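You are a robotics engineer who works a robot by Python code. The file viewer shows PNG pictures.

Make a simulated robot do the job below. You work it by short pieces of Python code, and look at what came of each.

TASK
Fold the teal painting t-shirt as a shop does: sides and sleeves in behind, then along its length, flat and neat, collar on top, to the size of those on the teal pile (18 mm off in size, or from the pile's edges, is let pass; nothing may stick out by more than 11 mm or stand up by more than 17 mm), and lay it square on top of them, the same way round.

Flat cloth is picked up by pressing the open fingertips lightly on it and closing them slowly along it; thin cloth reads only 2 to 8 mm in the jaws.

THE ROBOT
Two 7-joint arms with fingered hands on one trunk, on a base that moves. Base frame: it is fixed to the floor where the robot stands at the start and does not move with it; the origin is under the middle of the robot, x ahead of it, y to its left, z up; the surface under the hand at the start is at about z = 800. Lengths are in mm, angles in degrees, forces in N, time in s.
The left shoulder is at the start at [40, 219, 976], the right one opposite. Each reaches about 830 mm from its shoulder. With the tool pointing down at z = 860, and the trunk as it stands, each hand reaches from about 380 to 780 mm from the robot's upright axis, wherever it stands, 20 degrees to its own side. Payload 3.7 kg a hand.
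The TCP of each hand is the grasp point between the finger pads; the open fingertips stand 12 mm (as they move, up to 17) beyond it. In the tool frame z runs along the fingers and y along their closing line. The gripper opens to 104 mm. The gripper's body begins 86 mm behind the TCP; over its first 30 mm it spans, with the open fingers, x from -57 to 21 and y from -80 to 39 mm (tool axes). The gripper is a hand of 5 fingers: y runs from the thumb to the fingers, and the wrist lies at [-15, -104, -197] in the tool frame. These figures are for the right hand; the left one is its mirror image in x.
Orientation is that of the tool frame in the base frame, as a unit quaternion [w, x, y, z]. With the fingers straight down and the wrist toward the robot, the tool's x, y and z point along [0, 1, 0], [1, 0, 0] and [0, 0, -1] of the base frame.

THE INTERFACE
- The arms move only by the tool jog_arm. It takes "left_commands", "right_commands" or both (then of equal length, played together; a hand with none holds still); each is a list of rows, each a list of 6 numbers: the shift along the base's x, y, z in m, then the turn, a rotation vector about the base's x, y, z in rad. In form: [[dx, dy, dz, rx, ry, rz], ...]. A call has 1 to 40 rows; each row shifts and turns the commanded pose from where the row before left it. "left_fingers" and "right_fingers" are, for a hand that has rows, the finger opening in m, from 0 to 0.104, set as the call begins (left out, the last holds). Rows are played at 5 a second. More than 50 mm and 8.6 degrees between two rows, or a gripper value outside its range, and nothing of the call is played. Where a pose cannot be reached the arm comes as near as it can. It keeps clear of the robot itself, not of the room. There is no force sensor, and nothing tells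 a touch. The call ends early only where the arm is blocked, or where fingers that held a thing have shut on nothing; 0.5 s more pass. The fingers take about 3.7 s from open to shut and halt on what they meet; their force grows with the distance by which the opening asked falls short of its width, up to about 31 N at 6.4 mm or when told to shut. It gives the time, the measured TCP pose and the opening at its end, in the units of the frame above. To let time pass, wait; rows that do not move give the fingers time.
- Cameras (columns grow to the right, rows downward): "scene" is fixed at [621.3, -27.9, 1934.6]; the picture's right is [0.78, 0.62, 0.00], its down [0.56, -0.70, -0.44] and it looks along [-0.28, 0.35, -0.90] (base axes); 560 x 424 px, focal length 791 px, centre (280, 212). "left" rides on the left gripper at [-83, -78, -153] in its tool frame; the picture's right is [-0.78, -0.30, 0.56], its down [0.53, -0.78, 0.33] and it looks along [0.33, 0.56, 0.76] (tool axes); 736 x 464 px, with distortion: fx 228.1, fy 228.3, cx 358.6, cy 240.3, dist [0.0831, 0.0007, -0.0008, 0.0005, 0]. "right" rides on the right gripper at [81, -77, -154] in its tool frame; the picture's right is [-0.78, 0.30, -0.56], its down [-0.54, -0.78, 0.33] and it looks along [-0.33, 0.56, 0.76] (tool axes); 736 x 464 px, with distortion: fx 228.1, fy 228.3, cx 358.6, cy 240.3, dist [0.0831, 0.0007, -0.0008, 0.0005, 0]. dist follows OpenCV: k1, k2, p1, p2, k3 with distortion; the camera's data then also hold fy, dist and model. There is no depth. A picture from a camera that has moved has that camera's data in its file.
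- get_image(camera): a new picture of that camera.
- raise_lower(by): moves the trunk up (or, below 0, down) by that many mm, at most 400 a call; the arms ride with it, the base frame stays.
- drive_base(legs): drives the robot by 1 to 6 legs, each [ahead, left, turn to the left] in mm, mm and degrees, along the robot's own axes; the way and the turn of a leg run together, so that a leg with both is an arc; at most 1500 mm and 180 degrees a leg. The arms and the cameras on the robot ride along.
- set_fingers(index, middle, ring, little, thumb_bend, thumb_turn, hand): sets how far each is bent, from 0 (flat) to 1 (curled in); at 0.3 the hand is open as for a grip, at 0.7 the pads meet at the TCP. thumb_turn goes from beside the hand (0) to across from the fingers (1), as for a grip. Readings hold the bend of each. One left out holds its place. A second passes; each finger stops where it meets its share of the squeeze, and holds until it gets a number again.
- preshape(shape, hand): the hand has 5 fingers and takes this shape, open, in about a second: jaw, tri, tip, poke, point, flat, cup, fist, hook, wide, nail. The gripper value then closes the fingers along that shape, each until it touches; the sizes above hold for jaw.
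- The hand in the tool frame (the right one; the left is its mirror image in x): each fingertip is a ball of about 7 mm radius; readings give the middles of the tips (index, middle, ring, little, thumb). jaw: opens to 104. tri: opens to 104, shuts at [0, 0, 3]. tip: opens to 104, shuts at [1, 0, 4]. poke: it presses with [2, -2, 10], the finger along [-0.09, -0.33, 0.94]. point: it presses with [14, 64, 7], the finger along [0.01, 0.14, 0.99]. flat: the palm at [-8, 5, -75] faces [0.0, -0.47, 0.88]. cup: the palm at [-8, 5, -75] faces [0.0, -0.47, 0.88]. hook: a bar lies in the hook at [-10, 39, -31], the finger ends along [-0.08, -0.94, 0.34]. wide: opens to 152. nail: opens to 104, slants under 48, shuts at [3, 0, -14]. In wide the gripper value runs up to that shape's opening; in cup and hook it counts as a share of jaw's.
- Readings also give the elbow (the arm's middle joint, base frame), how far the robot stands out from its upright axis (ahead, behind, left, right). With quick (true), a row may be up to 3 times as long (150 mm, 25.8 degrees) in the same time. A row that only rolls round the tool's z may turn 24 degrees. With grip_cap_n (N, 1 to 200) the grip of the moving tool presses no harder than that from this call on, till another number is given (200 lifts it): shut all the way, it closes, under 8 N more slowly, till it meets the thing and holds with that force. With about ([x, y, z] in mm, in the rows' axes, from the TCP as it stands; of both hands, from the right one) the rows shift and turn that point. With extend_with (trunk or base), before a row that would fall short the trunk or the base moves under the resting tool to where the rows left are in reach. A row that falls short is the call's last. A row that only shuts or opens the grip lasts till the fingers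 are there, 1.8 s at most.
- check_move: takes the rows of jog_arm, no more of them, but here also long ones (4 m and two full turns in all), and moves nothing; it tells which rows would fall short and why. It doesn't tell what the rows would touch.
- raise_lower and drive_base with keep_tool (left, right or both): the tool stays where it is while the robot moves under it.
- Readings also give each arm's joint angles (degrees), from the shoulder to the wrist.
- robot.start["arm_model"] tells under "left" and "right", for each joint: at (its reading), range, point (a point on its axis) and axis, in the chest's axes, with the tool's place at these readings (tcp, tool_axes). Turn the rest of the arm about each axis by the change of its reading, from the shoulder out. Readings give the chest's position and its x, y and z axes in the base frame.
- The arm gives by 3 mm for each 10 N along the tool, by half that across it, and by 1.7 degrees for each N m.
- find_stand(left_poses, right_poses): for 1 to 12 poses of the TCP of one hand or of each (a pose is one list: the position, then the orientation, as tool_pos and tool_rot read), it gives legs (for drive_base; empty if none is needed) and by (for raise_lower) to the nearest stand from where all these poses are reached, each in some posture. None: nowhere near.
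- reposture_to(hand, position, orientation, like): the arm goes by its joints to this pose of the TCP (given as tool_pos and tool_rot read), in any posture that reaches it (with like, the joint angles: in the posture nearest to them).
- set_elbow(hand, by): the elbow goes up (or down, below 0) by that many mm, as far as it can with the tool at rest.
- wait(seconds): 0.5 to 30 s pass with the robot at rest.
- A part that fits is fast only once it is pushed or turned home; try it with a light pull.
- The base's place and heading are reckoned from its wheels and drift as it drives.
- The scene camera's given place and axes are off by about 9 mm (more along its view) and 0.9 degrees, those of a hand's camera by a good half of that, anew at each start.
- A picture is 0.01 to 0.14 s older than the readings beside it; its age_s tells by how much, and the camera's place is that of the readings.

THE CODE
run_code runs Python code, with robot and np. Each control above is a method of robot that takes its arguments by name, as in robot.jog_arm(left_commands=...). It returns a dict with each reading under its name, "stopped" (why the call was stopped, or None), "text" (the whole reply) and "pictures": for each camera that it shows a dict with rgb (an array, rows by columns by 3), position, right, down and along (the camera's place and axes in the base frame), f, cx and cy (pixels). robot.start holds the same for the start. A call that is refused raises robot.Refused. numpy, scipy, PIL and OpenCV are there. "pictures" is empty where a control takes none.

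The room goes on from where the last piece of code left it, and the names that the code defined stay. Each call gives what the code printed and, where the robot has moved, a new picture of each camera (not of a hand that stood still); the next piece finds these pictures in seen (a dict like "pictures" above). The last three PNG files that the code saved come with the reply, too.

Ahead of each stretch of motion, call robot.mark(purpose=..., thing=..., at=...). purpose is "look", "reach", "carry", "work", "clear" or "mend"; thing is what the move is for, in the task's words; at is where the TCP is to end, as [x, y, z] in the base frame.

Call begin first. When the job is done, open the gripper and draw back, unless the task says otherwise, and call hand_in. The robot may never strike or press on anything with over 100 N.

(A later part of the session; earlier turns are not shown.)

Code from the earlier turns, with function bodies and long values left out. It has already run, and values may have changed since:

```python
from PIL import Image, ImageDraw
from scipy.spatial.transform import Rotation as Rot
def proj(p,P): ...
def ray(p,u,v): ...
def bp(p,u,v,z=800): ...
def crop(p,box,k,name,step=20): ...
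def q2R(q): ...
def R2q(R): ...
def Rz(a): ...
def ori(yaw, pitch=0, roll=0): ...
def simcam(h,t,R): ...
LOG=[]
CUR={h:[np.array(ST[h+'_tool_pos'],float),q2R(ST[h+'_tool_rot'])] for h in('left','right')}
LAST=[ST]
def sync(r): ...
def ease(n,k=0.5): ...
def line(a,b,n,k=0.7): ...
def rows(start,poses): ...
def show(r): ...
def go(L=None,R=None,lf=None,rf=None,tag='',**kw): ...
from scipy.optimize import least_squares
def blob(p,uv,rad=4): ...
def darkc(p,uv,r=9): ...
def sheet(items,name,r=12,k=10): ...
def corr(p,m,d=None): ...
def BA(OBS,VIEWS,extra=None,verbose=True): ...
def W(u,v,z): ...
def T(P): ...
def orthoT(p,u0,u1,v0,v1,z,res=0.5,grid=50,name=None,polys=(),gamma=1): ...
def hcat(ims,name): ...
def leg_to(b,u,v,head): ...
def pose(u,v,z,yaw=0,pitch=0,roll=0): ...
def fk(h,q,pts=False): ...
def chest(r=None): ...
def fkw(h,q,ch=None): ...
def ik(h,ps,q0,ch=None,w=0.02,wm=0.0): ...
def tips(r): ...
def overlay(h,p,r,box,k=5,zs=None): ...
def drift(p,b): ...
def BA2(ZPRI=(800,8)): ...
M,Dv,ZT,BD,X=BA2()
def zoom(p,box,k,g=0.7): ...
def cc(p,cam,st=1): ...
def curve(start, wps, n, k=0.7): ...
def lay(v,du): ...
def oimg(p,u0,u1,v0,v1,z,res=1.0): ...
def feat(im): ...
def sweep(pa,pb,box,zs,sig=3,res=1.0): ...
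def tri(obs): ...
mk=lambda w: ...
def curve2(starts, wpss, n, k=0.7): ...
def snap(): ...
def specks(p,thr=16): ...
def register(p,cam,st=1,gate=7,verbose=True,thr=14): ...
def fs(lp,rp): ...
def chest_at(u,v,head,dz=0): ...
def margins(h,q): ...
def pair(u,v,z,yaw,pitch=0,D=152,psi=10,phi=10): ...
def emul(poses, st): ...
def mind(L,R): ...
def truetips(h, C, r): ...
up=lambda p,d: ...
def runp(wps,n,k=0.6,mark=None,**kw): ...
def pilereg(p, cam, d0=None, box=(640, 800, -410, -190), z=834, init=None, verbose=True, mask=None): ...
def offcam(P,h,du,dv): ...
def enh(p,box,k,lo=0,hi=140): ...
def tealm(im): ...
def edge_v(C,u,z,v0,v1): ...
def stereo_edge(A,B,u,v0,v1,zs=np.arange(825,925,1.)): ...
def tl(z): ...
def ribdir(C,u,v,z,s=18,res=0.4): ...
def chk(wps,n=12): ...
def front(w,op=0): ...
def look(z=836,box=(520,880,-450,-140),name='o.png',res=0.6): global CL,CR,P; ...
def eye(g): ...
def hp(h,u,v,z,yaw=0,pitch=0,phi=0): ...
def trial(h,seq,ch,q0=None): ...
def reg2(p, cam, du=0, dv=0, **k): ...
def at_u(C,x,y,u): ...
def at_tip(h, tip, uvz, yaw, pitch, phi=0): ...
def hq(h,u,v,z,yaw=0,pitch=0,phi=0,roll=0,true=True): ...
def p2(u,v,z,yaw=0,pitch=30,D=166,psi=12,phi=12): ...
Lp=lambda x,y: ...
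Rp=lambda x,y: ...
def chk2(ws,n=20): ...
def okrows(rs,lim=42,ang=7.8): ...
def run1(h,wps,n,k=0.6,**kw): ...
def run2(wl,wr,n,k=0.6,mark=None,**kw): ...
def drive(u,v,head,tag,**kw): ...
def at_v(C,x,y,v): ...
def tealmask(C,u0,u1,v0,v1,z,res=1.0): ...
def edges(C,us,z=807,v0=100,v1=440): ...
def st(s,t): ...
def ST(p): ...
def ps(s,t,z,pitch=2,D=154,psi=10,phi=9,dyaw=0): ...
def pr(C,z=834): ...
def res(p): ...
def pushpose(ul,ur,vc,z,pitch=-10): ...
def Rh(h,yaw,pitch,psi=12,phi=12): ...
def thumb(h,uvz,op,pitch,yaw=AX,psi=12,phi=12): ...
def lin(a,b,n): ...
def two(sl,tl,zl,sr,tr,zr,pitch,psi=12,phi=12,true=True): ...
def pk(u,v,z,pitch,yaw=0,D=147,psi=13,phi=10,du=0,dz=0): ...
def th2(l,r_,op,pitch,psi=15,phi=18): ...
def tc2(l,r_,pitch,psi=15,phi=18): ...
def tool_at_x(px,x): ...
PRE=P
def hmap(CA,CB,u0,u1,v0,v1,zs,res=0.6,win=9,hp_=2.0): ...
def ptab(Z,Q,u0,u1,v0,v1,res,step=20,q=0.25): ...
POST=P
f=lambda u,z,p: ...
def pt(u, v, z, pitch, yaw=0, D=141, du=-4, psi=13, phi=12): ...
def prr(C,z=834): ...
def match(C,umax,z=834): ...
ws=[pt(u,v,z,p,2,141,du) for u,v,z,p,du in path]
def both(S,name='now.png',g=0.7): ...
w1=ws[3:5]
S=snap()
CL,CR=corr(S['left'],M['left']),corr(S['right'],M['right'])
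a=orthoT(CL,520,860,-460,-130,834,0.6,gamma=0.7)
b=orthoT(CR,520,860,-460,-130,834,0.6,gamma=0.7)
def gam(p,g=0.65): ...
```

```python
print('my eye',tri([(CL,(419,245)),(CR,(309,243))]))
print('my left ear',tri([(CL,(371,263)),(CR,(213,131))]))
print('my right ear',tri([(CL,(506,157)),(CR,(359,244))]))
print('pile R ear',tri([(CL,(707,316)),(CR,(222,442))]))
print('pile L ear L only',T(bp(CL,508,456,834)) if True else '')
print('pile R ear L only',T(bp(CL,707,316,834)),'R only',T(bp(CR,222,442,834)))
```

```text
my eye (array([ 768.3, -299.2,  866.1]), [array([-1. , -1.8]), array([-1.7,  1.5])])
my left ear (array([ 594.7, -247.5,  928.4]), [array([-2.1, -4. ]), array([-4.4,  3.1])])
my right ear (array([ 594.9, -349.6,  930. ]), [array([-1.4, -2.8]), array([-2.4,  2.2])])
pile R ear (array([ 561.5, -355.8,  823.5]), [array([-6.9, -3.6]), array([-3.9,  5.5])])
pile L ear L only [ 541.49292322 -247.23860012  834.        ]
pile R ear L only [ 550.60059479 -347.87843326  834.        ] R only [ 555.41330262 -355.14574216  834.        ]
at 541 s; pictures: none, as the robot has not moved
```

```python
for i,(t,r) in list(enumerate(LOG))[-30:]:
    print(i,t,r['t'],list(r['pictures'].keys()),T(np.array(r['left_tool_pos'])).round(),T(np.array(r['right_tool_pos'])).round())
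```

```text
103 hang5 422.6 [] [ 439.  352. 1015.] [ 441.  204. 1015.]
104 drive13 429.2 [] [ 444.  352. 1014.] [ 445.  205. 1014.]
105 lay5a 437.7 [] [291. 351. 896.] [292. 204. 896.]
106 lay5b 440.2 [] [237. 351. 836.] [237. 205. 837.]
107 lay5c 448.3 [] [215. 354. 823.] [215. 201. 824.]
108 rel6 454.7 [] [219. 347. 831.] [220. 207. 831.]
109 outhem 458.1 [] [214. 342. 858.] [214. 210. 859.]
110 precollar 460.7 [] [187. 313. 819.] [188. 206. 830.]
111 undercollar 463.4 [] [221. 317. 845.] [222. 209. 851.]
112 closecollar 469.0 [] [215. 324. 832.] [215. 203. 837.]
113 collarup 472.0 [] [230. 330. 916.] [227. 197. 916.]
114 collarpull 474.0 [] [192. 330. 905.] [192. 197. 906.]
115 collardown 476.5 [] [179. 329. 826.] [179. 196. 826.]
116 collarpull2 479.0 [] [164. 331. 825.] [164. 195. 827.]
117 overfold 484.5 [] [317. 342. 865.] [317. 210. 866.]
118 pressfold 487.0 [] [317. 342. 824.] [317. 209. 826.]
119 slide 489.5 [] [343. 342. 822.] [344. 209. 825.]
120 slideup 492.2 [] [340. 342. 868.] [341. 209. 868.]
121 prescoop4 496.9 [] [156. 337. 801.] [155. 212. 799.]
122 scoop4 500.9 [] [214. 334. 836.] [213. 212. 838.]
123 closeL4 504.8 [] [208. 342. 819.] [196. 212. 794.]
124 closeL4b 507.1 [] [207. 342. 820.] [196. 212. 794.]
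125 scoopR5 510.4 [] [207. 342. 820.] [213. 211. 838.]
126 closeR5 513.8 [] [207. 342. 820.] [209. 203. 825.]
127 lift6 517.9 [] [ 382.  346. 1025.] [ 381.  206. 1022.]
128 raise2 520.3 [] [ 382.  346. 1074.] [ 381.  207. 1071.]
129 drive14 524.0 [] [ 718. -198. 1076.] [ 698. -337. 1072.]
130 pretouch6 532.5 [] [ 780. -226. 1034.] [ 786. -366. 1034.]
131 lay2a 536.2 [] [ 731. -227.  986.] [ 738. -368.  984.]
132 lay2b 540.5 [] [ 631. -228.  905.] [ 639. -369.  904.]
at 541 s; pictures: none, as the robot has not moved
```

```python
def iscam(x): return isinstance(x,dict) and 'rgb' in x
for k,v in list(globals().items()):
    try:
        if iscam(v): print(k,'cam',T(np.array(v['position'])).round())
        elif isinstance(v,dict) and v and any(iscam(x) for x in v.values()): print(k,{c:T(np.array(x['position'])).round().tolist() for c,x in v.items() if iscam(x) and c!='scene'})
        elif isinstance(v,(tuple,list)) and v and iscam(v[0]): print(k,'list',[T(np.array(x['position'])).round().tolist() for x in v if iscam(x)][:2])
    except Exception as e: pass
```

```text
seen {'right': [455.0, -346.0, 953.0], 'left': [450.0, -265.0, 953.0]}
p cam [ 697. -337. 1059.]
S0 cam [ 594. -157. 1918.]
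P1 {'right': [505.0, -261.0, 1145.0], 'left': [531.0, 12.0, 1153.0]}
CV {'s0': [593.0, -162.0, 1921.0], 'r0': [360.0, 33.0, 1165.0], 'l0': [295.0, 304.0, 1219.0], 'r1': [502.0, -267.0, 1136.0], 'l1': [533.0, 14.0, 1162.0], 'r2': [555.0, 69.0, 1136.0], 'l2': [517.0, 349.0, 1163.0]}
P2 {'right': [557.0, 76.0, 1145.0], 'left': [515.0, 347.0, 1153.0]}
P {'right': [636.0, -342.0, 1149.0], 'left': [632.0, -262.0, 1148.0]}
P3 {'right': [557.0, 75.0, 1145.0], 'left': [555.0, 332.0, 1102.0]}
P4 {'right': [562.0, 73.0, 990.0], 'left': [562.0, 331.0, 990.0]}
P5 {'right': [562.0, 75.0, 968.0], 'left': [562.0, 333.0, 967.0]}
P6 {'right': [410.0, 74.0, 1144.0], 'left': [405.0, 334.0, 1143.0]}
P7 {'right': [637.0, 75.0, 1002.0], 'left': [634.0, 334.0, 1002.0]}
P8 {'right': [651.0, 75.0, 998.0], 'left': [649.0, 333.0, 995.0]}
P9 {'right': [423.0, 70.0, 987.0], 'left': [421.0, 323.0, 986.0]}
P10 {'right': [427.0, 69.0, 968.0], 'left': [425.0, 324.0, 966.0]}
P11 {'right': [427.0, 69.0, 969.0], 'left': [424.0, 323.0, 966.0]}
P12 {'right': [608.0, 67.0, 1139.0], 'left': [606.0, 324.0, 1137.0]}
P13 {'right': [527.0, 68.0, 1253.0], 'left': [532.0, 324.0, 1253.0]}
P14 {'right': [635.0, 68.0, 1151.0], 'left': [635.0, 325.0, 1150.0]}
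P15 {'right': [442.0, 68.0, 937.0], 'left': [417.0, 325.0, 936.0]}
P16 {'right': [640.0, 69.0, 1141.0], 'left': [610.0, 324.0, 1140.0]}
P17 {'right': [518.0, 68.0, 1033.0], 'left': [485.0, 324.0, 1032.0]}
P18 {'right': [463.0, 68.0, 1032.0], 'left': [429.0, 324.0, 1031.0]}
P19 {'right': [398.0, 68.0, 901.0], 'left': [364.0, 324.0, 900.0]}
P20 {'right': [415.0, 68.0, 905.0], 'left': [380.0, 324.0, 907.0]}
P21 {'right': [497.0, 70.0, 1020.0], 'left': [438.0, 325.0, 1019.0]}
P22 {'right': [463.0, 70.0, 1018.0], 'left': [402.0, 325.0, 1017.0]}
P23 {'right': [353.0, 70.0, 898.0], 'left': [294.0, 324.0, 897.0]}
P24 {'right': [387.0, 76.0, 1050.0], 'left': [338.0, 322.0, 1049.0]}
CL cam [ 449. -262.  960.]
CR cam [ 463. -347.  948.]
CS cam [ 594. -157. 1918.]
ps2 cam [ 649. -157. 1918.]
A cam [ 634. -259. 1156.]
P25 {'right': [398.0, 4.0, 1159.0], 'left': [449.0, 249.0, 1158.0]}
CL2 cam [ 450.  247. 1166.]
CR2 cam [ 397.   -3. 1151.]
P26 {'right': [518.0, 292.0, 1015.0], 'left': [595.0, 305.0, 1014.0]}
CL3 cam [ 594.  297. 1019.]
CR3 cam [ 517.  289. 1007.]
C cam [  73.  260. 1023.]
P27 {'right': [521.0, 109.0, 984.0], 'left': [595.0, 304.0, 1015.0]}
P28 {'right': [529.0, 125.0, 1017.0], 'left': [595.0, 304.0, 1015.0]}
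P29 {'right': [518.0, 293.0, 1007.0], 'left': [595.0, 304.0, 1015.0]}
P30 {'right': [520.0, 299.0, 979.0], 'left': [591.0, 312.0, 980.0]}
P31 {'right': [521.0, 299.0, 986.0], 'left': [591.0, 311.0, 986.0]}
P32 {'right': [504.0, 295.0, 1250.0], 'left': [575.0, 313.0, 1250.0]}
CL4 cam [ 574.  305. 1256.]
CR4 cam [ 504.  290. 1243.]
P33 {'right': [584.0, -28.0, 1251.0], 'left': [648.0, 5.0, 1250.0]}
CL5 cam [ 6.510e+02 -1.000e+00  1.257e+03]
CR5 cam [ 584.  -28. 1242.]
P34 {'right': [360.0, -336.0, 1230.0], 'left': [358.0, -266.0, 1228.0]}
REF cam [ 505. -266. 1134.]
CL6 cam [ 354. -267. 1235.]
CR6 cam [ 358. -329. 1221.]
P35 {'right': [702.0, -336.0, 1068.0], 'left': [699.0, -265.0, 1068.0]}
l0 cam [ 699. -264. 1073.]
r0_ cam [ 697. -337. 1059.]
P36 {'right': [709.0, -338.0, 1099.0], 'left': [707.0, -266.0, 1098.0]}
A35 cam [ 698. -258. 1073.]
B35 cam [ 692. -337. 1059.]
B cam [ 642. -343. 1142.]
S {'right': [455.0, -346.0, 953.0], 'left': [450.0, -265.0, 953.0]}
P37 {'right': [727.0, -335.0, 1092.0], 'left': [727.0, -263.0, 1092.0]}
P38 {'right': [722.0, -333.0, 1039.0], 'left': [723.0, -261.0, 1038.0]}
P39 {'right': [689.0, -332.0, 1000.0], 'left': [690.0, -260.0, 998.0]}
P40 {'right': [593.0, -368.0, 1146.0], 'left': [597.0, -223.0, 1144.0]}
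CLr cam [ 598. -220. 1149.]
CRr cam [ 588. -367. 1135.]
S0c cam [ 594. -157. 1918.]
P41 {'right': [350.0, -366.0, 1054.0], 'left': [381.0, -132.0, 920.0]}
P42 {'right': [350.0, -367.0, 1054.0], 'left': [458.0, -123.0, 911.0]}
P43 {'right': [339.0, -335.0, 956.0], 'left': [486.0, -190.0, 1069.0]}
P44 {'right': [404.0, -326.0, 957.0], 'left': [480.0, -203.0, 1102.0]}
CL2_ cam [ 474. -199. 1134.]
P45 {'right': [452.0, -286.0, 948.0], 'left': [479.0, -205.0, 1117.0]}
P46 {'right': [449.0, -288.0, 949.0], 'left': [479.0, -205.0, 1117.0]}
P47 {'right': [516.0, -342.0, 1257.0], 'left': [515.0, -237.0, 1256.0]}
P48 {'right': [485.0, -332.0, 1475.0], 'left': [484.0, -229.0, 1472.0]}
P49 {'right': [332.0, 112.0, 1475.0], 'left': [331.0, 215.0, 1473.0]}
P50 {'right': [83.0, 206.0, 1392.0], 'left': [83.0, 309.0, 1392.0]}
P51 {'right': [282.0, 206.0, 1197.0], 'left': [282.0, 309.0, 1197.0]}
P52 {'right': [367.0, 207.0, 1084.0], 'left': [366.0, 309.0, 1082.0]}
P53 {'right': [550.0, 207.0, 1024.0], 'left': [550.0, 310.0, 1023.0]}
P54 {'right': [581.0, 203.0, 1024.0], 'left': [581.0, 315.0, 1023.0]}
P55 {'right': [411.0, 135.0, 1116.0], 'left': [440.0, 283.0, 1115.0]}
P56 {'right': [412.0, 135.0, 1115.0], 'left': [230.0, 279.0, 985.0]}
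P57 {'right': [412.0, 135.0, 1116.0], 'left': [230.0, 248.0, 974.0]}
S6 cam [ 594. -157. 1918.]
P58 {'right': [412.0, 135.0, 1115.0], 'left': [227.0, 280.0, 973.0]}
P59 {'right': [382.0, 85.0, 1042.0], 'left': [11.0, 331.0, 898.0]}
P60 {'right': [382.0, 85.0, 1042.0], 'left': [71.0, 291.0, 862.0]}
P61 {'right': [382.0, 85.0, 1042.0], 'left': [69.0, 289.0, 876.0]}
P62 {'right': [382.0, 85.0, 1042.0], 'left': [68.0, 290.0, 880.0]}
P63 {'right': [388.0, 110.0, 1009.0], 'left': [68.0, 289.0, 880.0]}
P64 {'right': [418.0, 186.0, 1048.0], 'left': [76.0, 335.0, 926.0]}
P65 {'right': [439.0, 232.0, 980.0], 'left': [72.0, 383.0, 908.0]}
P66 {'right': [442.0, 240.0, 974.0], 'left': [71.0, 406.0, 901.0]}
P67 {'right': [434.0, 296.0, 1025.0], 'left': [30.0, 383.0, 987.0]}
P68 {'right': [494.0, 236.0, 1100.0], 'left': [506.0, 320.0, 1099.0]}
S_strip cam [ 594. -157. 1918.]
PILE2 list [[467.0, -165.0, 1040.0], [454.0, -272.0, 1023.0]]
A2 cam [-17. 390. 831.]
B2 cam [ 30. 299. 845.]
Pl cam [-31. 306. 797.]
Pr cam [ 12. 240. 750.]
Bc cam [-17. 210. 838.]
PRE {'right': [229.0, 240.0, 1033.0], 'left': [229.0, 311.0, 1031.0]}
POST {'right': [250.0, 240.0, 1033.0], 'left': [248.0, 310.0, 1032.0]}
at 541 s; pictures: none, as the robot has not moved
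```

```python
A_,B_=corr(POST['left'],M['left']),corr(POST['right'],M['right'])
a=orthoT(A_,140,460,130,420,828,0.6,gamma=0.7); b=orthoT(B_,140,460,130,420,828,0.6,gamma=0.7)
Image.fromarray(np.concatenate([np.array(a),np.array(b)],1)).save('o.png')
A_,B_=corr(PRE['left'],M['left']),corr(PRE['right'],M['right'])
a=orthoT(A_,140,460,130,420,828,0.6,gamma=0.7); b=orthoT(B_,140,460,130,420,828,0.6,gamma=0.7)
Image.fromarray(np.concatenate([np.array(a),np.array(b)],1)).save('o2.png')
```

```text
at 541 s; pictures: o.png, o2.png
```

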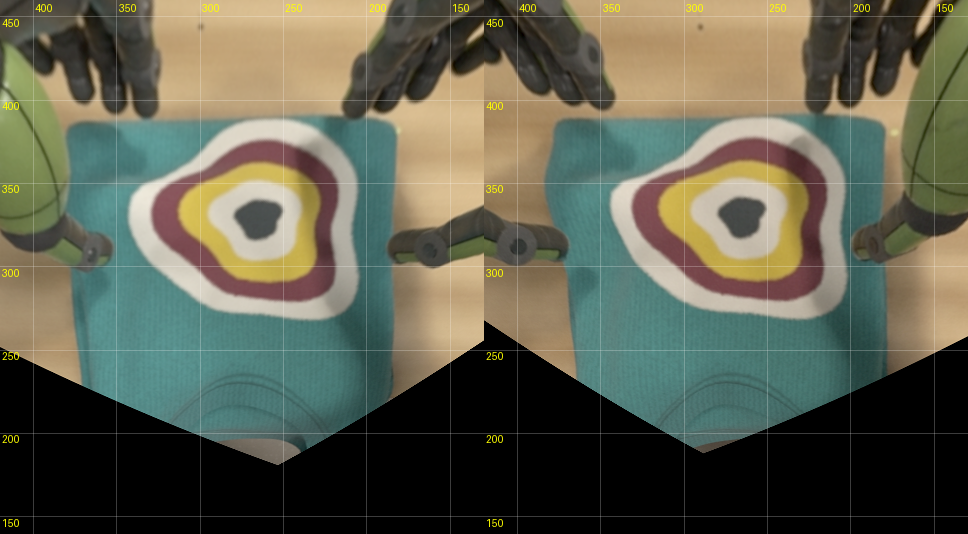

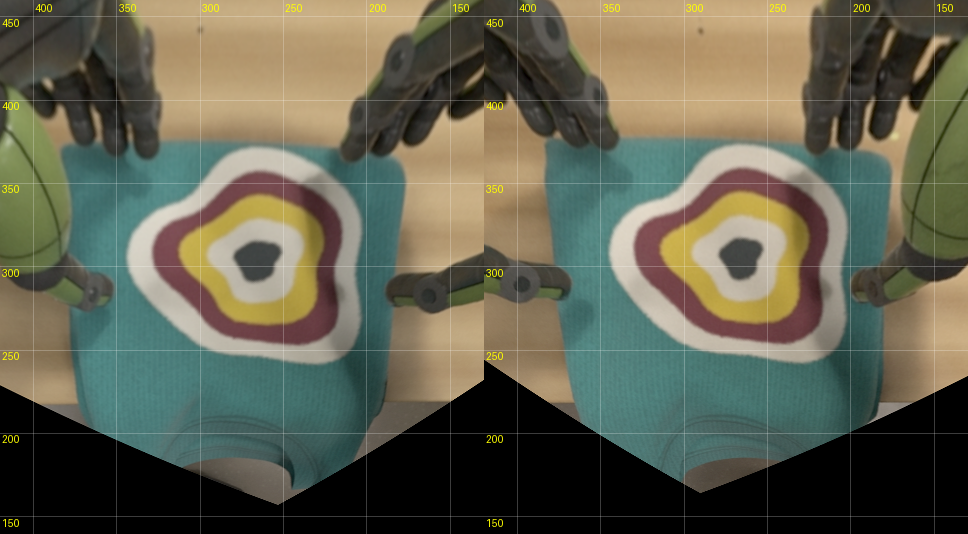

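```python
S635=S
w1=ws[5:6]
r=run2([w[0] for w in w1],[w[1] for w in w1],7,mark=('carry','folded teal t-shirt onto the pile'),tag='lay2c')
S=snap(); CL,CR=corr(S['left'],M['left']),corr(S['right'],M['right'])
a=orthoT(CL,500,860,-460,-130,834,0.6,gamma=0.7); b=orthoT(CR,500,860,-460,-130,834,0.6,gamma=0.7)
Image.fromarray(np.concatenate([np.array(a),np.array(b)],1)).save('o.png')
crop(gam(S['left']),(310,120,736,464),3,'a.png'); crop(gam(S['right']),(0,100,430,464),3,'b.png')
```

```text
t 542.4 stopped None base [84.6, -157.1, 6.7] chest [87.2, -158.3, 1085.9]
  left [646.1, -74.3, 869.7] [0.297, 0.652, 0.619, 0.323] w 0.0 j [87.2, 20.6, -121.9, 108.7, -16.4, -85.1, 116.9] elb [389.2, 193.9, 1060.9]
  right [688.7, -209.4, 869.8] [0.228, 0.418, 0.796, 0.374] w 0.0 j [38.0, 45.9, -54.9, 105.4, -25.2, -21.5, 78.0] elb [326.0, -568.0, 911.0]
   err left [ 0.  -0.8 -0.7]   err right [ 1.  -1.2  0.2]
left tcp [ 608.9 -228.4  869.7] bend [0.7, 0.71, 0.72, 0.48, 0.61, 1.0] 
   tool [[-6.8, 1.8, 4.1], [12.6, 1.0, 5.6], [27.8, -0.1, 0.4], [43.3, 37.5, -11.9], [-0.5, -16.7, 2.3]] 
   lowest z [861.2 860.7 863.9 901.8 848.1]
right tcp [ 617.6 -369.8  869.8] bend [0.7, 0.71, 0.72, 0.45, 0.66, 1.0] 
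   tool [[6.0, 3.2, 4.2], [-10.5, 1.8, 5.1], [-26.7, -0.4, 0.4], [-43.1, 39.9, -12.2], [0.8, -13.0, 2.9]] 
   lowest z [862.4 861.6 863.6 903.8 850.8]
at 542 s; pictures: scene, right, left, o.png, a.png, b.png
```

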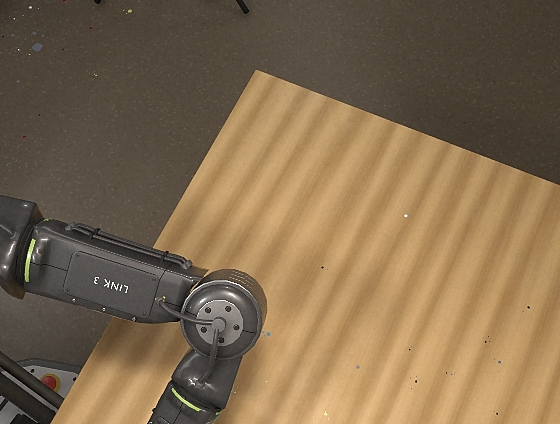

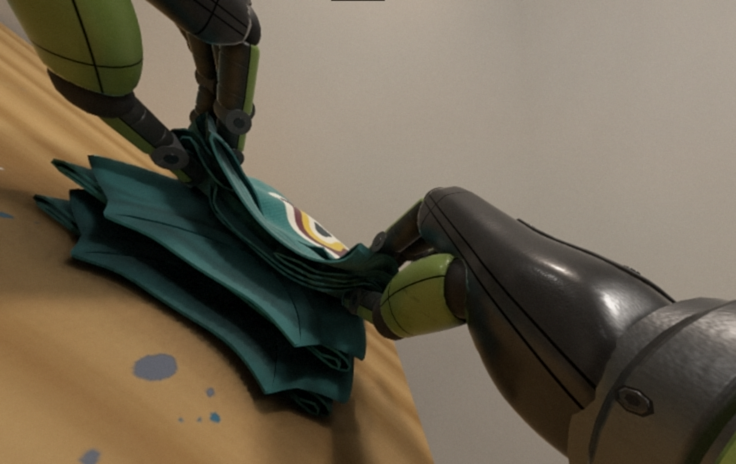

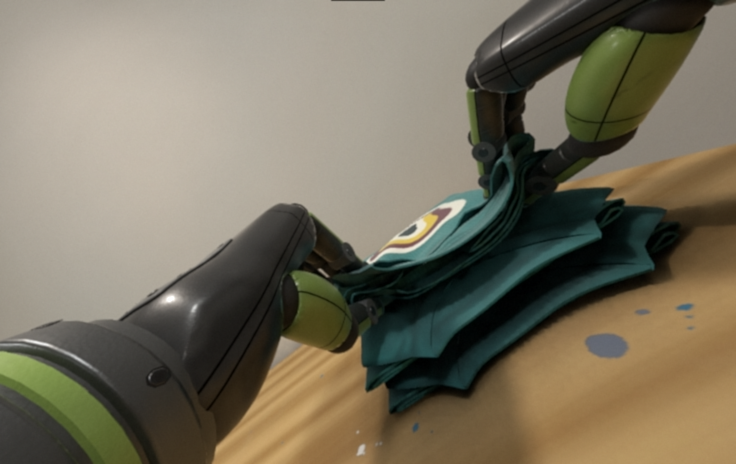

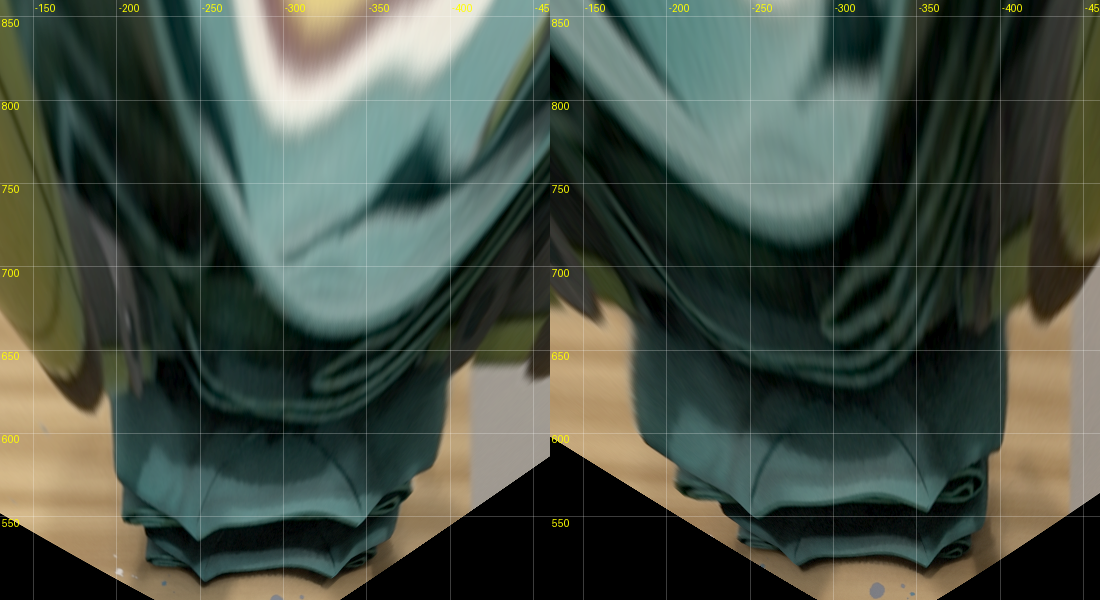

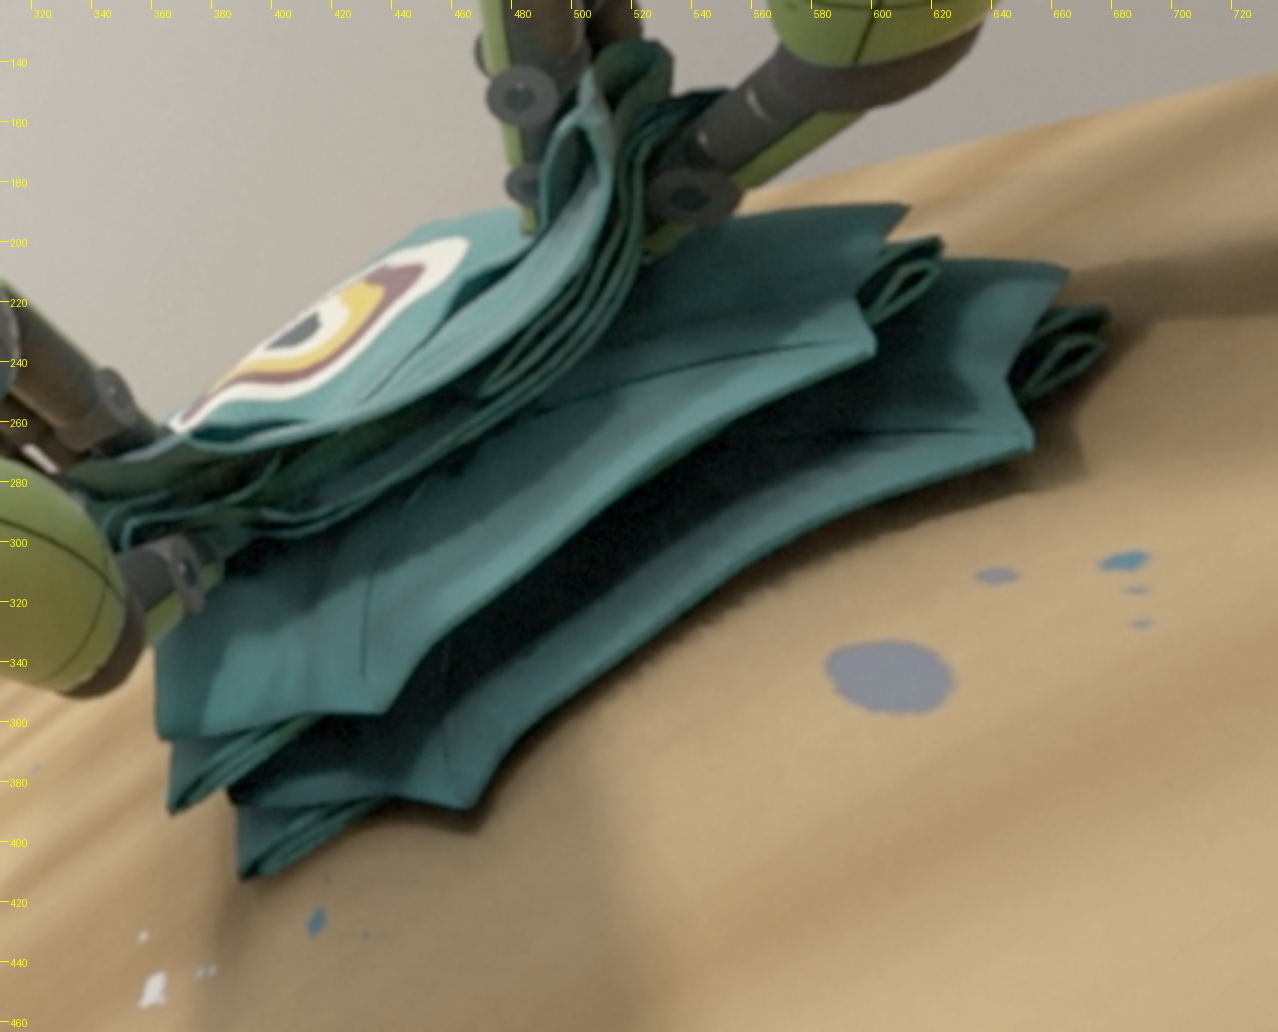

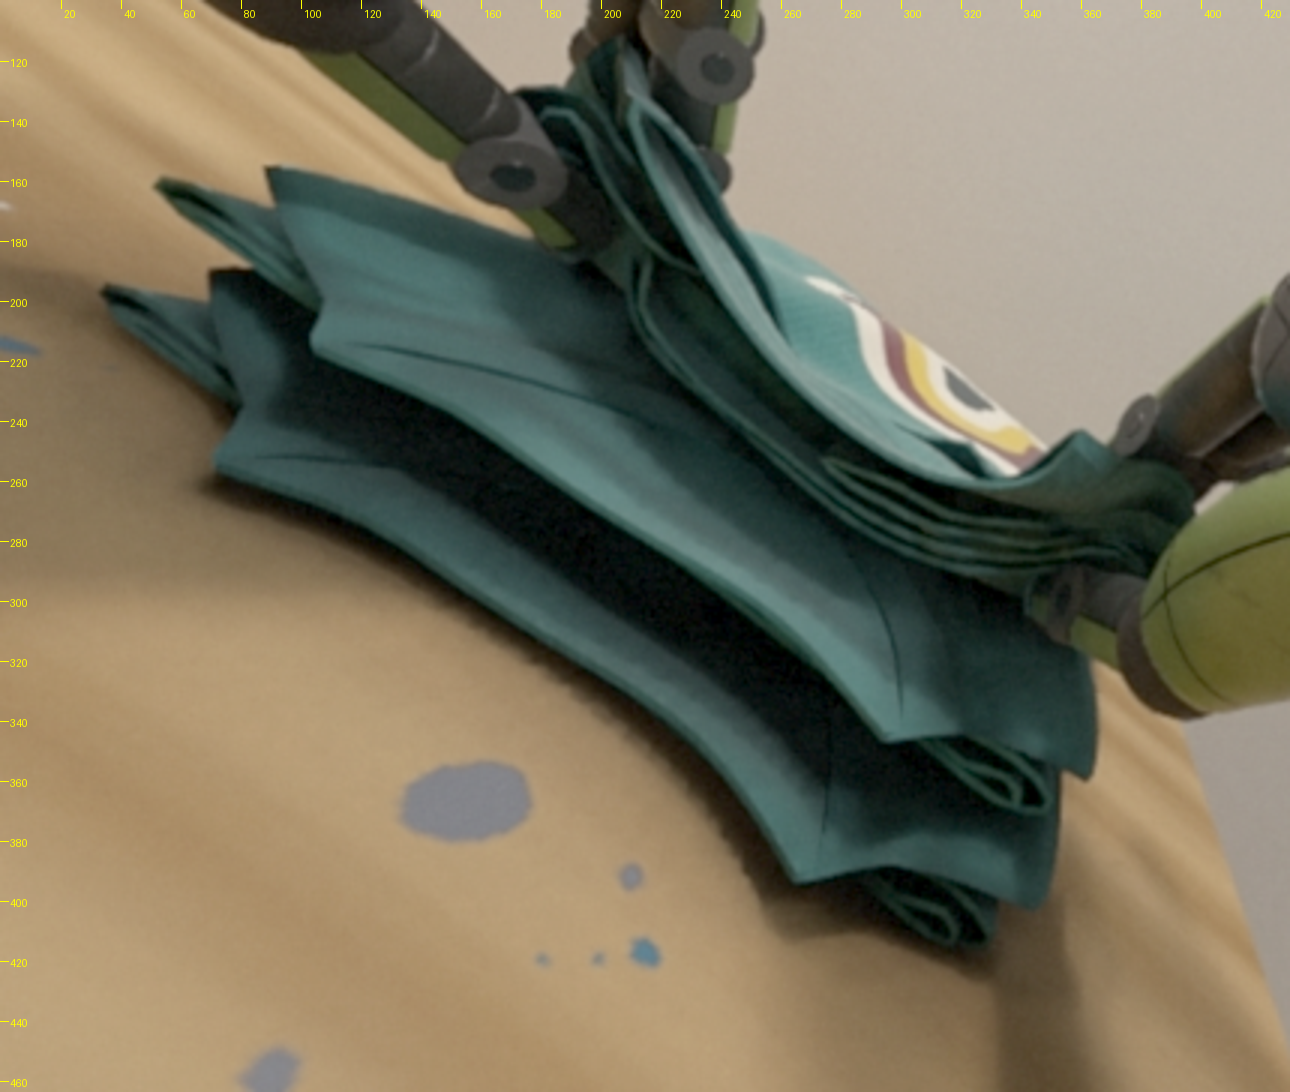

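```python
pts={'top Lear':((438,357),(103,216)),'top Rear':((601,238),(296,346)),'top Lsh':((362,365),(88,155)),'top Rsh':((612,188),(363,359)),'top Lhem':((367,390),(52,160)),'top Rhem':((622,200),(347,369)),
'bot Lear':((466,389),(72,255)),'bot Rear':((653,268),(265,393)),'bot Lsh':((385,386),(69,189)),'bot Rsh':((666,209),(345,402)),'bot Lhem':((390,412),(34,196)),'bot Rhem':((678,223),(329,414)),
'spot big':((606,345),(154,366)),'spot s':((642,311.5),(210,392)),'spot blue':((685,306),(214,416.5)),'spot a':((689,316),(199,419)),'spot b':((690,327),(180,419)),
'my Lear':((371,263),(211,133)),'my Rear':((504,157),(359,244)),'my eye':((408,229),(323,229)),'my sleeve':((470,250),(274,253))}
for k,(a,b) in pts.items(): print(k,tri([(CL,a),(CR,b)]))
# small bundle: both cameras' poses refined, spots on the table
def mv(C,x):
    Q=dict(C); Rr=Rot.from_rotvec(np.radians(x[3:6])).as_matrix(); Q['position']=np.array(C['position'])+x[:3]
    for k in('right','down','along'): Q[k]=Rr@np.array(C[k])
    return Q
def trip(a,b,A,B):
    Mx=np.zeros((3,3)); y=np.zeros(3)
    for p,uv in((A,a),(B,b)):
        d=ray(p,*uv); m=np.eye(3)-np.outer(d,d); Mx+=m; y+=m@p['position']
    return np.linalg.solve(Mx,y)
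def resb(x):
    A,B=mv(CL,x[:6]),mv(CR,x[6:]); o=[]
    for k,(a,b) in pts.items():
        P_=trip(a,b,A,B); o+=list(proj(A,P_)-a)+list(proj(B,P_)-b)
        if k.startswith('spot'): o.append((P_[2]-802)/1.5)
    return np.r_[o,x[:3]/4,x[3:6]/0.6,x[6:9]/4,x[9:]/0.6]
s=least_squares(resb,np.zeros(12),loss='soft_l1'); print(s.x.round(1))
A,B=mv(CL,s.x[:6]),mv(CR,s.x[6:])
for k,(a,b) in pts.items(): print(k,tri([(A,a),(B,b)]))
```

```text
top Lear (array([ 553.9, -247. ,  827. ]), [array([-4.3, -7.1]), array([-10.9,   4.6])])
top Rear (array([ 566. , -357.7,  824.6]), [array([-5.4, -4.1]), array([-4.1,  4.9])])
top Lsh (array([ 581.9, -197.6,  835. ]), [array([-2.4, -5.7]), array([-8.6,  3. ])])
top Rsh (array([ 597.9, -402.4,  829.3]), [array([-3.4, -2.7]), array([-2.3,  3.2])])
top Lhem (array([ 574.8, -193.5,  824.2]), [array([-2.9, -7.7]), array([-12.8,   3.4])])
top Rhem (array([ 588.6, -394.9,  822.8]), [array([-2.4, -1.6]), array([-1.4,  2.2])])
bot Lear (array([ 553.4, -248.5,  805.2]), [array([-5.1, -8. ]), array([-12.8,   5.5])])
bot Rear (array([ 555.9, -359.1,  804.1]), [array([-5.7, -3.2]), array([-3.4,  4.7])])
bot Lsh (array([ 581.8, -201.8,  813.9]), [array([-2.5, -5.5]), array([-8.6,  3. ])])
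bot Rsh (array([ 585.3, -405.2,  807.3]), [array([-4.4, -2.4]), array([-2. ,  3.6])])
bot Lhem (array([ 576.7, -196.3,  802.6]), [array([-3.1, -7.8]), array([-13. ,   3.7])])
bot Rhem (array([ 578.5, -399.1,  800.8]), [array([-3.8, -1.8]), array([-1.6,  3. ])])
spot big (array([ 540.9, -313.2,  797.7]), [array([-7.1, -5.5]), array([-7.4,  6.4])])
spot s (array([ 548.2, -337.9,  795.9]), [array([-6.8, -4.3]), array([-5.1,  5.8])])
spot blue (array([ 540. , -346.4,  796.8]), [array([-7.9, -4.2]), array([-5. ,  6.3])])
spot a (array([ 536.3, -342.3,  796.3]), [array([-8.6, -4.6]), array([-5.7,  6.9])])
spot b (array([ 531.9, -336.8,  796.8]), [array([-9., -5.]), array([-6.4,  7.2])])
my Lear (array([ 572. , -247.8,  888.7]), [array([-2.1, -3.9]), array([-4.3,  3.2])])
my Rear (array([ 572.2, -350.5,  891.1]), [array([-1.8, -3.4]), array([-2.9,  2.7])])
my eye (array([ 756.7, -302.4,  872. ]), [array([-1.1, -2.1]), array([-1.9,  1.7])])
my sleeve (array([ 596.3, -308.8,  849.4]), [array([-2.4, -3.3]), array([-3.3,  2.9])])
[ 1.6  0.1  2.2  0.1  0.  -0.9 -1.6 -0.1 -2.1 -0.2 -0.1  1.3]
top Lear (array([ 546.5, -249.6,  830.8]), [array([-0.3, -0.5]), array([-0.7,  0.3])])
top Rear (array([ 557.2, -354.5,  829.2]), [array([-1.2, -0.9]), array([-0.9,  1. ])])
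top Lsh (array([ 569.3, -205.1,  839.9]), [array([0.2, 0.4]), array([ 0.6, -0.2])])
top Rsh (array([ 583.5, -394.3,  835.3]), [array([-0.5, -0.4]), array([-0.4,  0.5])])
top Lhem (array([ 563.6, -200.6,  829.4]), [array([-0.2, -0.6]), array([-1. ,  0.3])])
top Rhem (array([ 575.5, -387.7,  829.1]), [array([1. , 0.7]), array([ 0.6, -0.9])])
bot Lear (array([ 546.5, -251. ,  809.8]), [array([-0.4, -0.6]), array([-0.9,  0.4])])
bot Rear (array([ 547.7, -355.9,  810. ]), [array([0.1, 0.1]), array([ 0.1, -0.1])])
bot Lsh (array([ 570. , -208.5,  819.9]), [array([0.6, 1.1]), array([ 1.6, -0.6])])
bot Rsh (array([ 571.8, -396.9,  815.2]), [array([-0.6, -0.4]), array([-0.3,  0.5])])
bot Lhem (array([ 566. , -202.9,  808.9]), [array([-0., -0.]), array([-0.1,  0. ])])
bot Rhem (array([ 566.1, -391.7,  808.9]), [array([0.5, 0.2]), array([ 0.2, -0.4])])
spot big (array([ 535. , -312.8,  802.5]), [array([0.3, 0.2]), array([ 0.2, -0.2])])
spot s (array([ 541.2, -336.2,  801.5]), [array([-0., -0.]), array([-0., -0.])])
spot blue (array([ 533.5, -344.4,  802.4]), [array([0., 0.]), array([ 0. , -0.1])])
spot a (array([ 530.2, -340.6,  801.6]), [array([-0., -0.]), array([-0., -0.])])
spot b (array([ 526.3, -335.5,  801.9]), [array([0.2, 0.1]), array([ 0.2, -0.2])])
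my Lear (array([ 561.1, -250.9,  889.6]), [array([0.2, 0.3]), array([ 0.3, -0.2])])
my Rear (array([ 564.1, -347.7,  891.6]), [array([0.2, 0.3]), array([ 0.3, -0.3])])
my eye (array([ 717.2, -301.8,  875.5]), [array([-0.1, -0.1]), array([-0.1,  0.1])])
my sleeve (array([ 585. , -308.1,  852.7]), [array([0.1, 0.1]), array([ 0.1, -0.1])])
at 542 s; pictures: none, as the robot has not moved
```

```python
print('L thumb joint',tri([(A,(372,310)),(B,(170,158))]))
print('R thumb joint',tri([(A,(540,185)),(B,(353,299))]))
r=LAST[0]
for h in('left','right'):
    t=np.array(r[h+'_tool_pos']); Rr=q2R(r[h+'_tool_rot']); F=np.array(r[h+'_fingertips'])
    print(h,[T(t+Rr@f).round().tolist() for f in F])
for i in (107,108,109,121,122):
    tg,r=LOG[i]; print(tg)
    for h in('left','right'):
        t=np.array(r[h+'_tool_pos']); Rr=q2R(r[h+'_tool_rot']); F=np.array(r[h+'_fingertips'])
        print('  ',h,'w',r[h+'_width'],'pitch',np.degrees(np.arctan2(T(Rr[:,2])[0],-Rr[2,2])).round(),'idx',T(t+Rr@F[0]).round(),'thumb',T(t+Rr@F[4]).round(),F[4])
```

```text
L thumb joint (array([ 575.5, -230.9,  862.7]), [array([-0.2, -0.3]), array([-0.4,  0.2])])
R thumb joint (array([ 584.9, -366.6,  860.9]), [array([0.2, 0.2]), array([ 0.2, -0.2])])
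left [[611.0, -236.0, 868.0], [617.0, -217.0, 868.0], [617.0, -202.0, 871.0], [633.0, -192.0, 909.0], [601.0, -226.0, 855.0]]
right [[621.0, -362.0, 869.0], [626.0, -378.0, 869.0], [626.0, -395.0, 871.0], [645.0, -404.0, 911.0], [612.0, -371.0, 858.0]]
lay5c
   left w 0.0 pitch 52.0 idx [219. 345. 824.] thumb [213. 355. 815.] [-0.7 -7.2  3.5]
   right w 0.0 pitch 52.0 idx [221. 209. 826.] thumb [212. 200. 814.] [ 1.  -9.9  3.2]
rel6
   left w 64.6 pitch 53.0 idx [243. 332. 859.] thumb [200. 356. 797.] [  0.  -40.1   3.4]
   right w 64.6 pitch 54.0 idx [242. 223. 860.] thumb [200. 198. 798.] [ -0.4 -39.8   2.6]
outhem
   left w 90.4 pitch 17.0 idx [260. 322. 873.] thumb [167. 355. 838.] [ -0.2 -52.8   2.8]
   right w 90.1 pitch 17.0 idx [260. 230. 873.] thumb [167. 197. 839.] [ -0.5 -52.8   2.6]
prescoop4
   left w 69.5 pitch 61.0 idx [177. 321. 836.] thumb [140. 346. 761.] [ -0.1 -44.3   2.8]
   right w 73.0 pitch 61.0 idx [174. 228. 833.] thumb [139. 202. 760.] [ -0.9 -43.3   2.7]
scoop4
   left w 69.5 pitch 63.0 idx [234. 317. 872.] thumb [199. 343. 796.] [ -0.1 -44.3   2.8]
   right w 73.3 pitch 63.0 idx [232. 228. 872.] thumb [199. 203. 798.] [  0.1 -42.8   3.2]
at 542 s; pictures: none, as the robot has not moved
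```

```python
w=pt(606,-299,864,56,2,141,-4)
r=run2([w[0]],[w[1]],3,mark=('carry','folded teal t-shirt onto the pile'),tag='lay2d')
def th3(u,z,op,pitch,vl=-225,vr=-373,du=8,yaw=2,psi=13,phi=12):
    return [thumb('left',(u-du/2,vl,z),op,pitch,yaw,psi,phi),thumb('right',(u+du/2,vr,z),op,pitch,yaw,psi,phi)]
rel=[th3(596,853,50,56),th3(565,851,50,56),th3(522,853,50,54)]
for w in rel: print([T(x[0]).round() for x in w])
for i,h in enumerate(('left','right')): trial(h,[w[i] for w in rel]+[pt(560,-297,935,35,0,150,0)[i],pt(690,-295,925,-4,0,160,0)[i]],chest())
```

```text
t 543.5 stopped None base [84.6, -157.1, 6.7] chest [86.7, -158.2, 1085.9]
  left [638.6, -77.2, 864.3] [0.304, 0.648, 0.611, 0.339] w 0.0 j [85.5, 19.7, -122.9, 108.6, -19.5, -87.9, 116.9] elb [390.0, 189.0, 1052.1]
  right [682.1, -212.1, 865.4] [0.242, 0.41, 0.79, 0.387] w 0.0 j [32.4, 44.5, -49.9, 105.6, -31.6, -19.0, 79.5] elb [311.0, -565.1, 894.0]
   err left [-0.4 -0.9 -0.1]   err right [ 0.4 -1.4  1.8]
left tcp [ 601.  -229.4  864.3] bend [0.7, 0.71, 0.72, 0.48, 0.61, 1.0] 
   tool [[-6.8, 1.8, 4.1], [12.1, 2.1, 4.8], [27.8, -0.1, 0.4], [43.3, 37.5, -11.9], [-0.5, -16.7, 2.3]] 
   lowest z [855.9 857.  858.9 897.5 842.4]
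right tcp [ 610.5 -370.8  865.4] bend [0.7, 0.71, 0.72, 0.45, 0.66, 1.0] 
   tool [[6.7, 3.3, 4.0], [-10.6, 2.4, 4.9], [-26.7, -0.4, 0.4], [-43.1, 39.9, -12.2], [0.8, -13.0, 2.9]] 
   lowest z [858.3 858.2 859.6 900.6 846.1]
[array([ 608., -231.,  881.]), array([ 615., -366.,  881.])]
[array([ 577., -231.,  879.]), array([ 584., -366.,  879.])]
[array([ 535., -231.,  880.]), array([ 542., -366.,  880.])]
left  err 0.0 q [  87.   20. -122.  109.  -18.  -87.  116.] min margin 25.0 elbow [ 426.   90. 1063.] wrist [ 398. -161.  913.]
left  err 0.0 q [  86.   20. -122.  114.  -18.  -93.  115.] min margin 22.0 elbow [ 426.   87. 1057.] wrist [ 367. -161.  911.]
left  err 0.0 q [  85.   19. -122.  121.  -17. -100.  113.] min margin 15.0 elbow [ 426.   82. 1052.] wrist [ 326. -161.  920.]
left  err 0.0 q [  97.   29. -108.  124.   14.  -79.  105.] min margin 20.0 elbow [ 414.  136. 1118.] wrist [ 378. -144. 1039.]
left  err 0.0 q [ 88.  20. -79.  67.  70. -66.  48.] min margin 43.0 elbow [ 427.   86. 1080.] wrist [ 614. -137. 1121.]
right  err 0.0 q [ 37.  45. -53. 107. -27. -22.  78.] min margin 37.0 elbow [ 178. -629.  904.] wrist [ 411. -451.  913.]
right  err 0.0 q [ 32.  48. -51. 113. -30. -24.  79.] min margin 31.0 elbow [ 155. -639.  902.] wrist [ 380. -451.  911.]
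right  err 0.0 q [ 29.  54. -52. 122. -28. -29.  79.] min margin 22.0 elbow [ 130. -657.  915.] wrist [ 339. -450.  920.]
right  err 0.0 q [ 58.  56. -61. 123.  26. -46.  55.] min margin 21.0 elbow [ 191. -671.  990.] wrist [ 378. -450. 1039.]
right  err 0.0 q [ 78.  19. -52.  54.  66. -75.  11.] min margin 40.0 elbow [ 344. -525. 1033.] wrist [ 614. -453. 1121.]
at 544 s; pictures: scene, right, left
```

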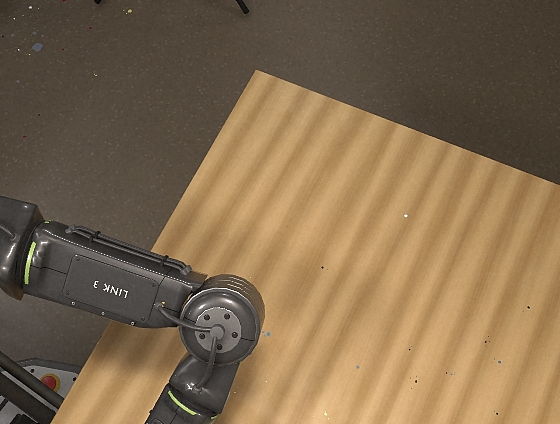

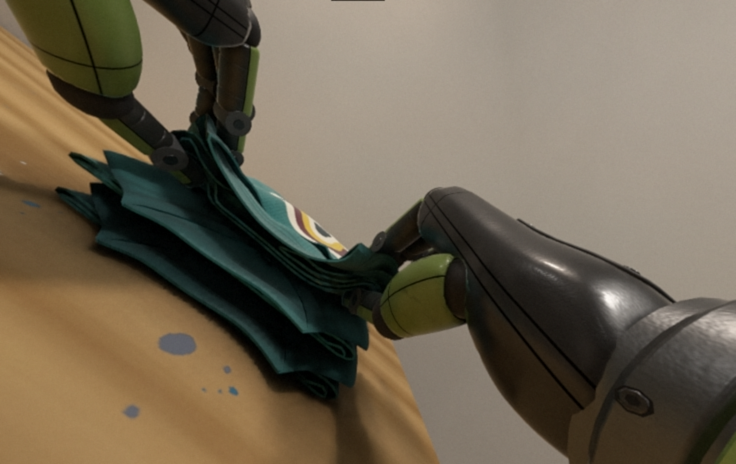

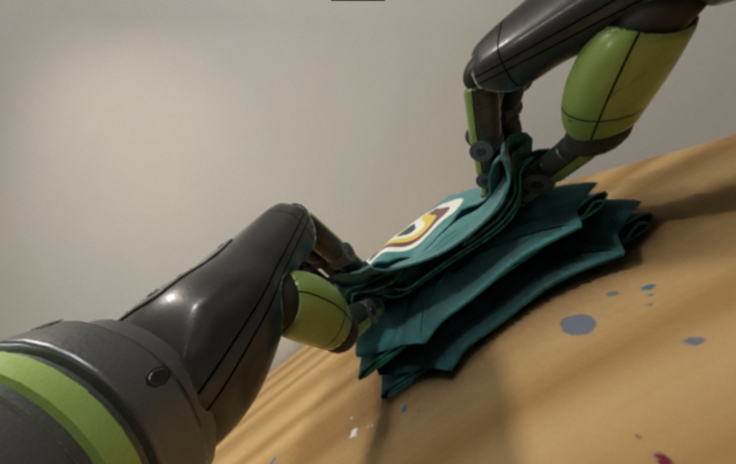

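```python
r=run2([rel[0][0]],[rel[0][1]],6,mark=('clear','folded teal t-shirt'),lf=50,rf=50,tag='rel7')
S=snap()
crop(gam(S['left']),(290,80,736,464),3,'a.png'); crop(gam(S['right']),(0,60,450,464),3,'b.png')
```

```text
t 545.6 stopped None base [84.6, -157.1, 6.7] chest [87.2, -158.3, 1084.8]
  left [645.2, -77.9, 880.2] [0.303, 0.648, 0.611, 0.338] w 51.7 j [87.9, 19.9, -121.9, 109.2, -17.0, -86.7, 116.1] elb [391.0, 191.0, 1063.8]
  right [686.0, -206.7, 881.4] [0.24, 0.411, 0.791, 0.386] w 53.2 j [37.0, 45.6, -53.1, 106.7, -26.7, -21.4, 77.7] elb [324.0, -568.2, 906.2]
   err left [-0.6 -0.6 -0.8]   err right [ 0.4 -0.8  0.4]
left tcp [ 607.2 -231.7  880.2] bend [0.51, 0.51, 0.51, 0.51, 0.51, 1.0] 
   tool [[-5.9, 32.5, 4.1], [10.7, 32.0, 4.0], [27.1, 33.0, 0.2], [42.9, 33.9, -12.3], [-0.1, -35.2, 3.0]] 
   lowest z [896.6 897.4 901.5 910.7 843. ]
right tcp [ 615.6 -366.5  881.4] bend [0.51, 0.51, 0.51, 0.51, 0.49, 1.0] 
   tool [[6.2, 32.5, 4.1], [-11.0, 32.1, 4.3], [-28.9, 33.5, -0.2], [-41.3, 34.4, -11.8], [0.2, -36.9, 3.5]] 
   lowest z [897.8 898.5 903.4 911.7 842.6]
at 546 s; pictures: scene, right, left, a.png, b.png
```

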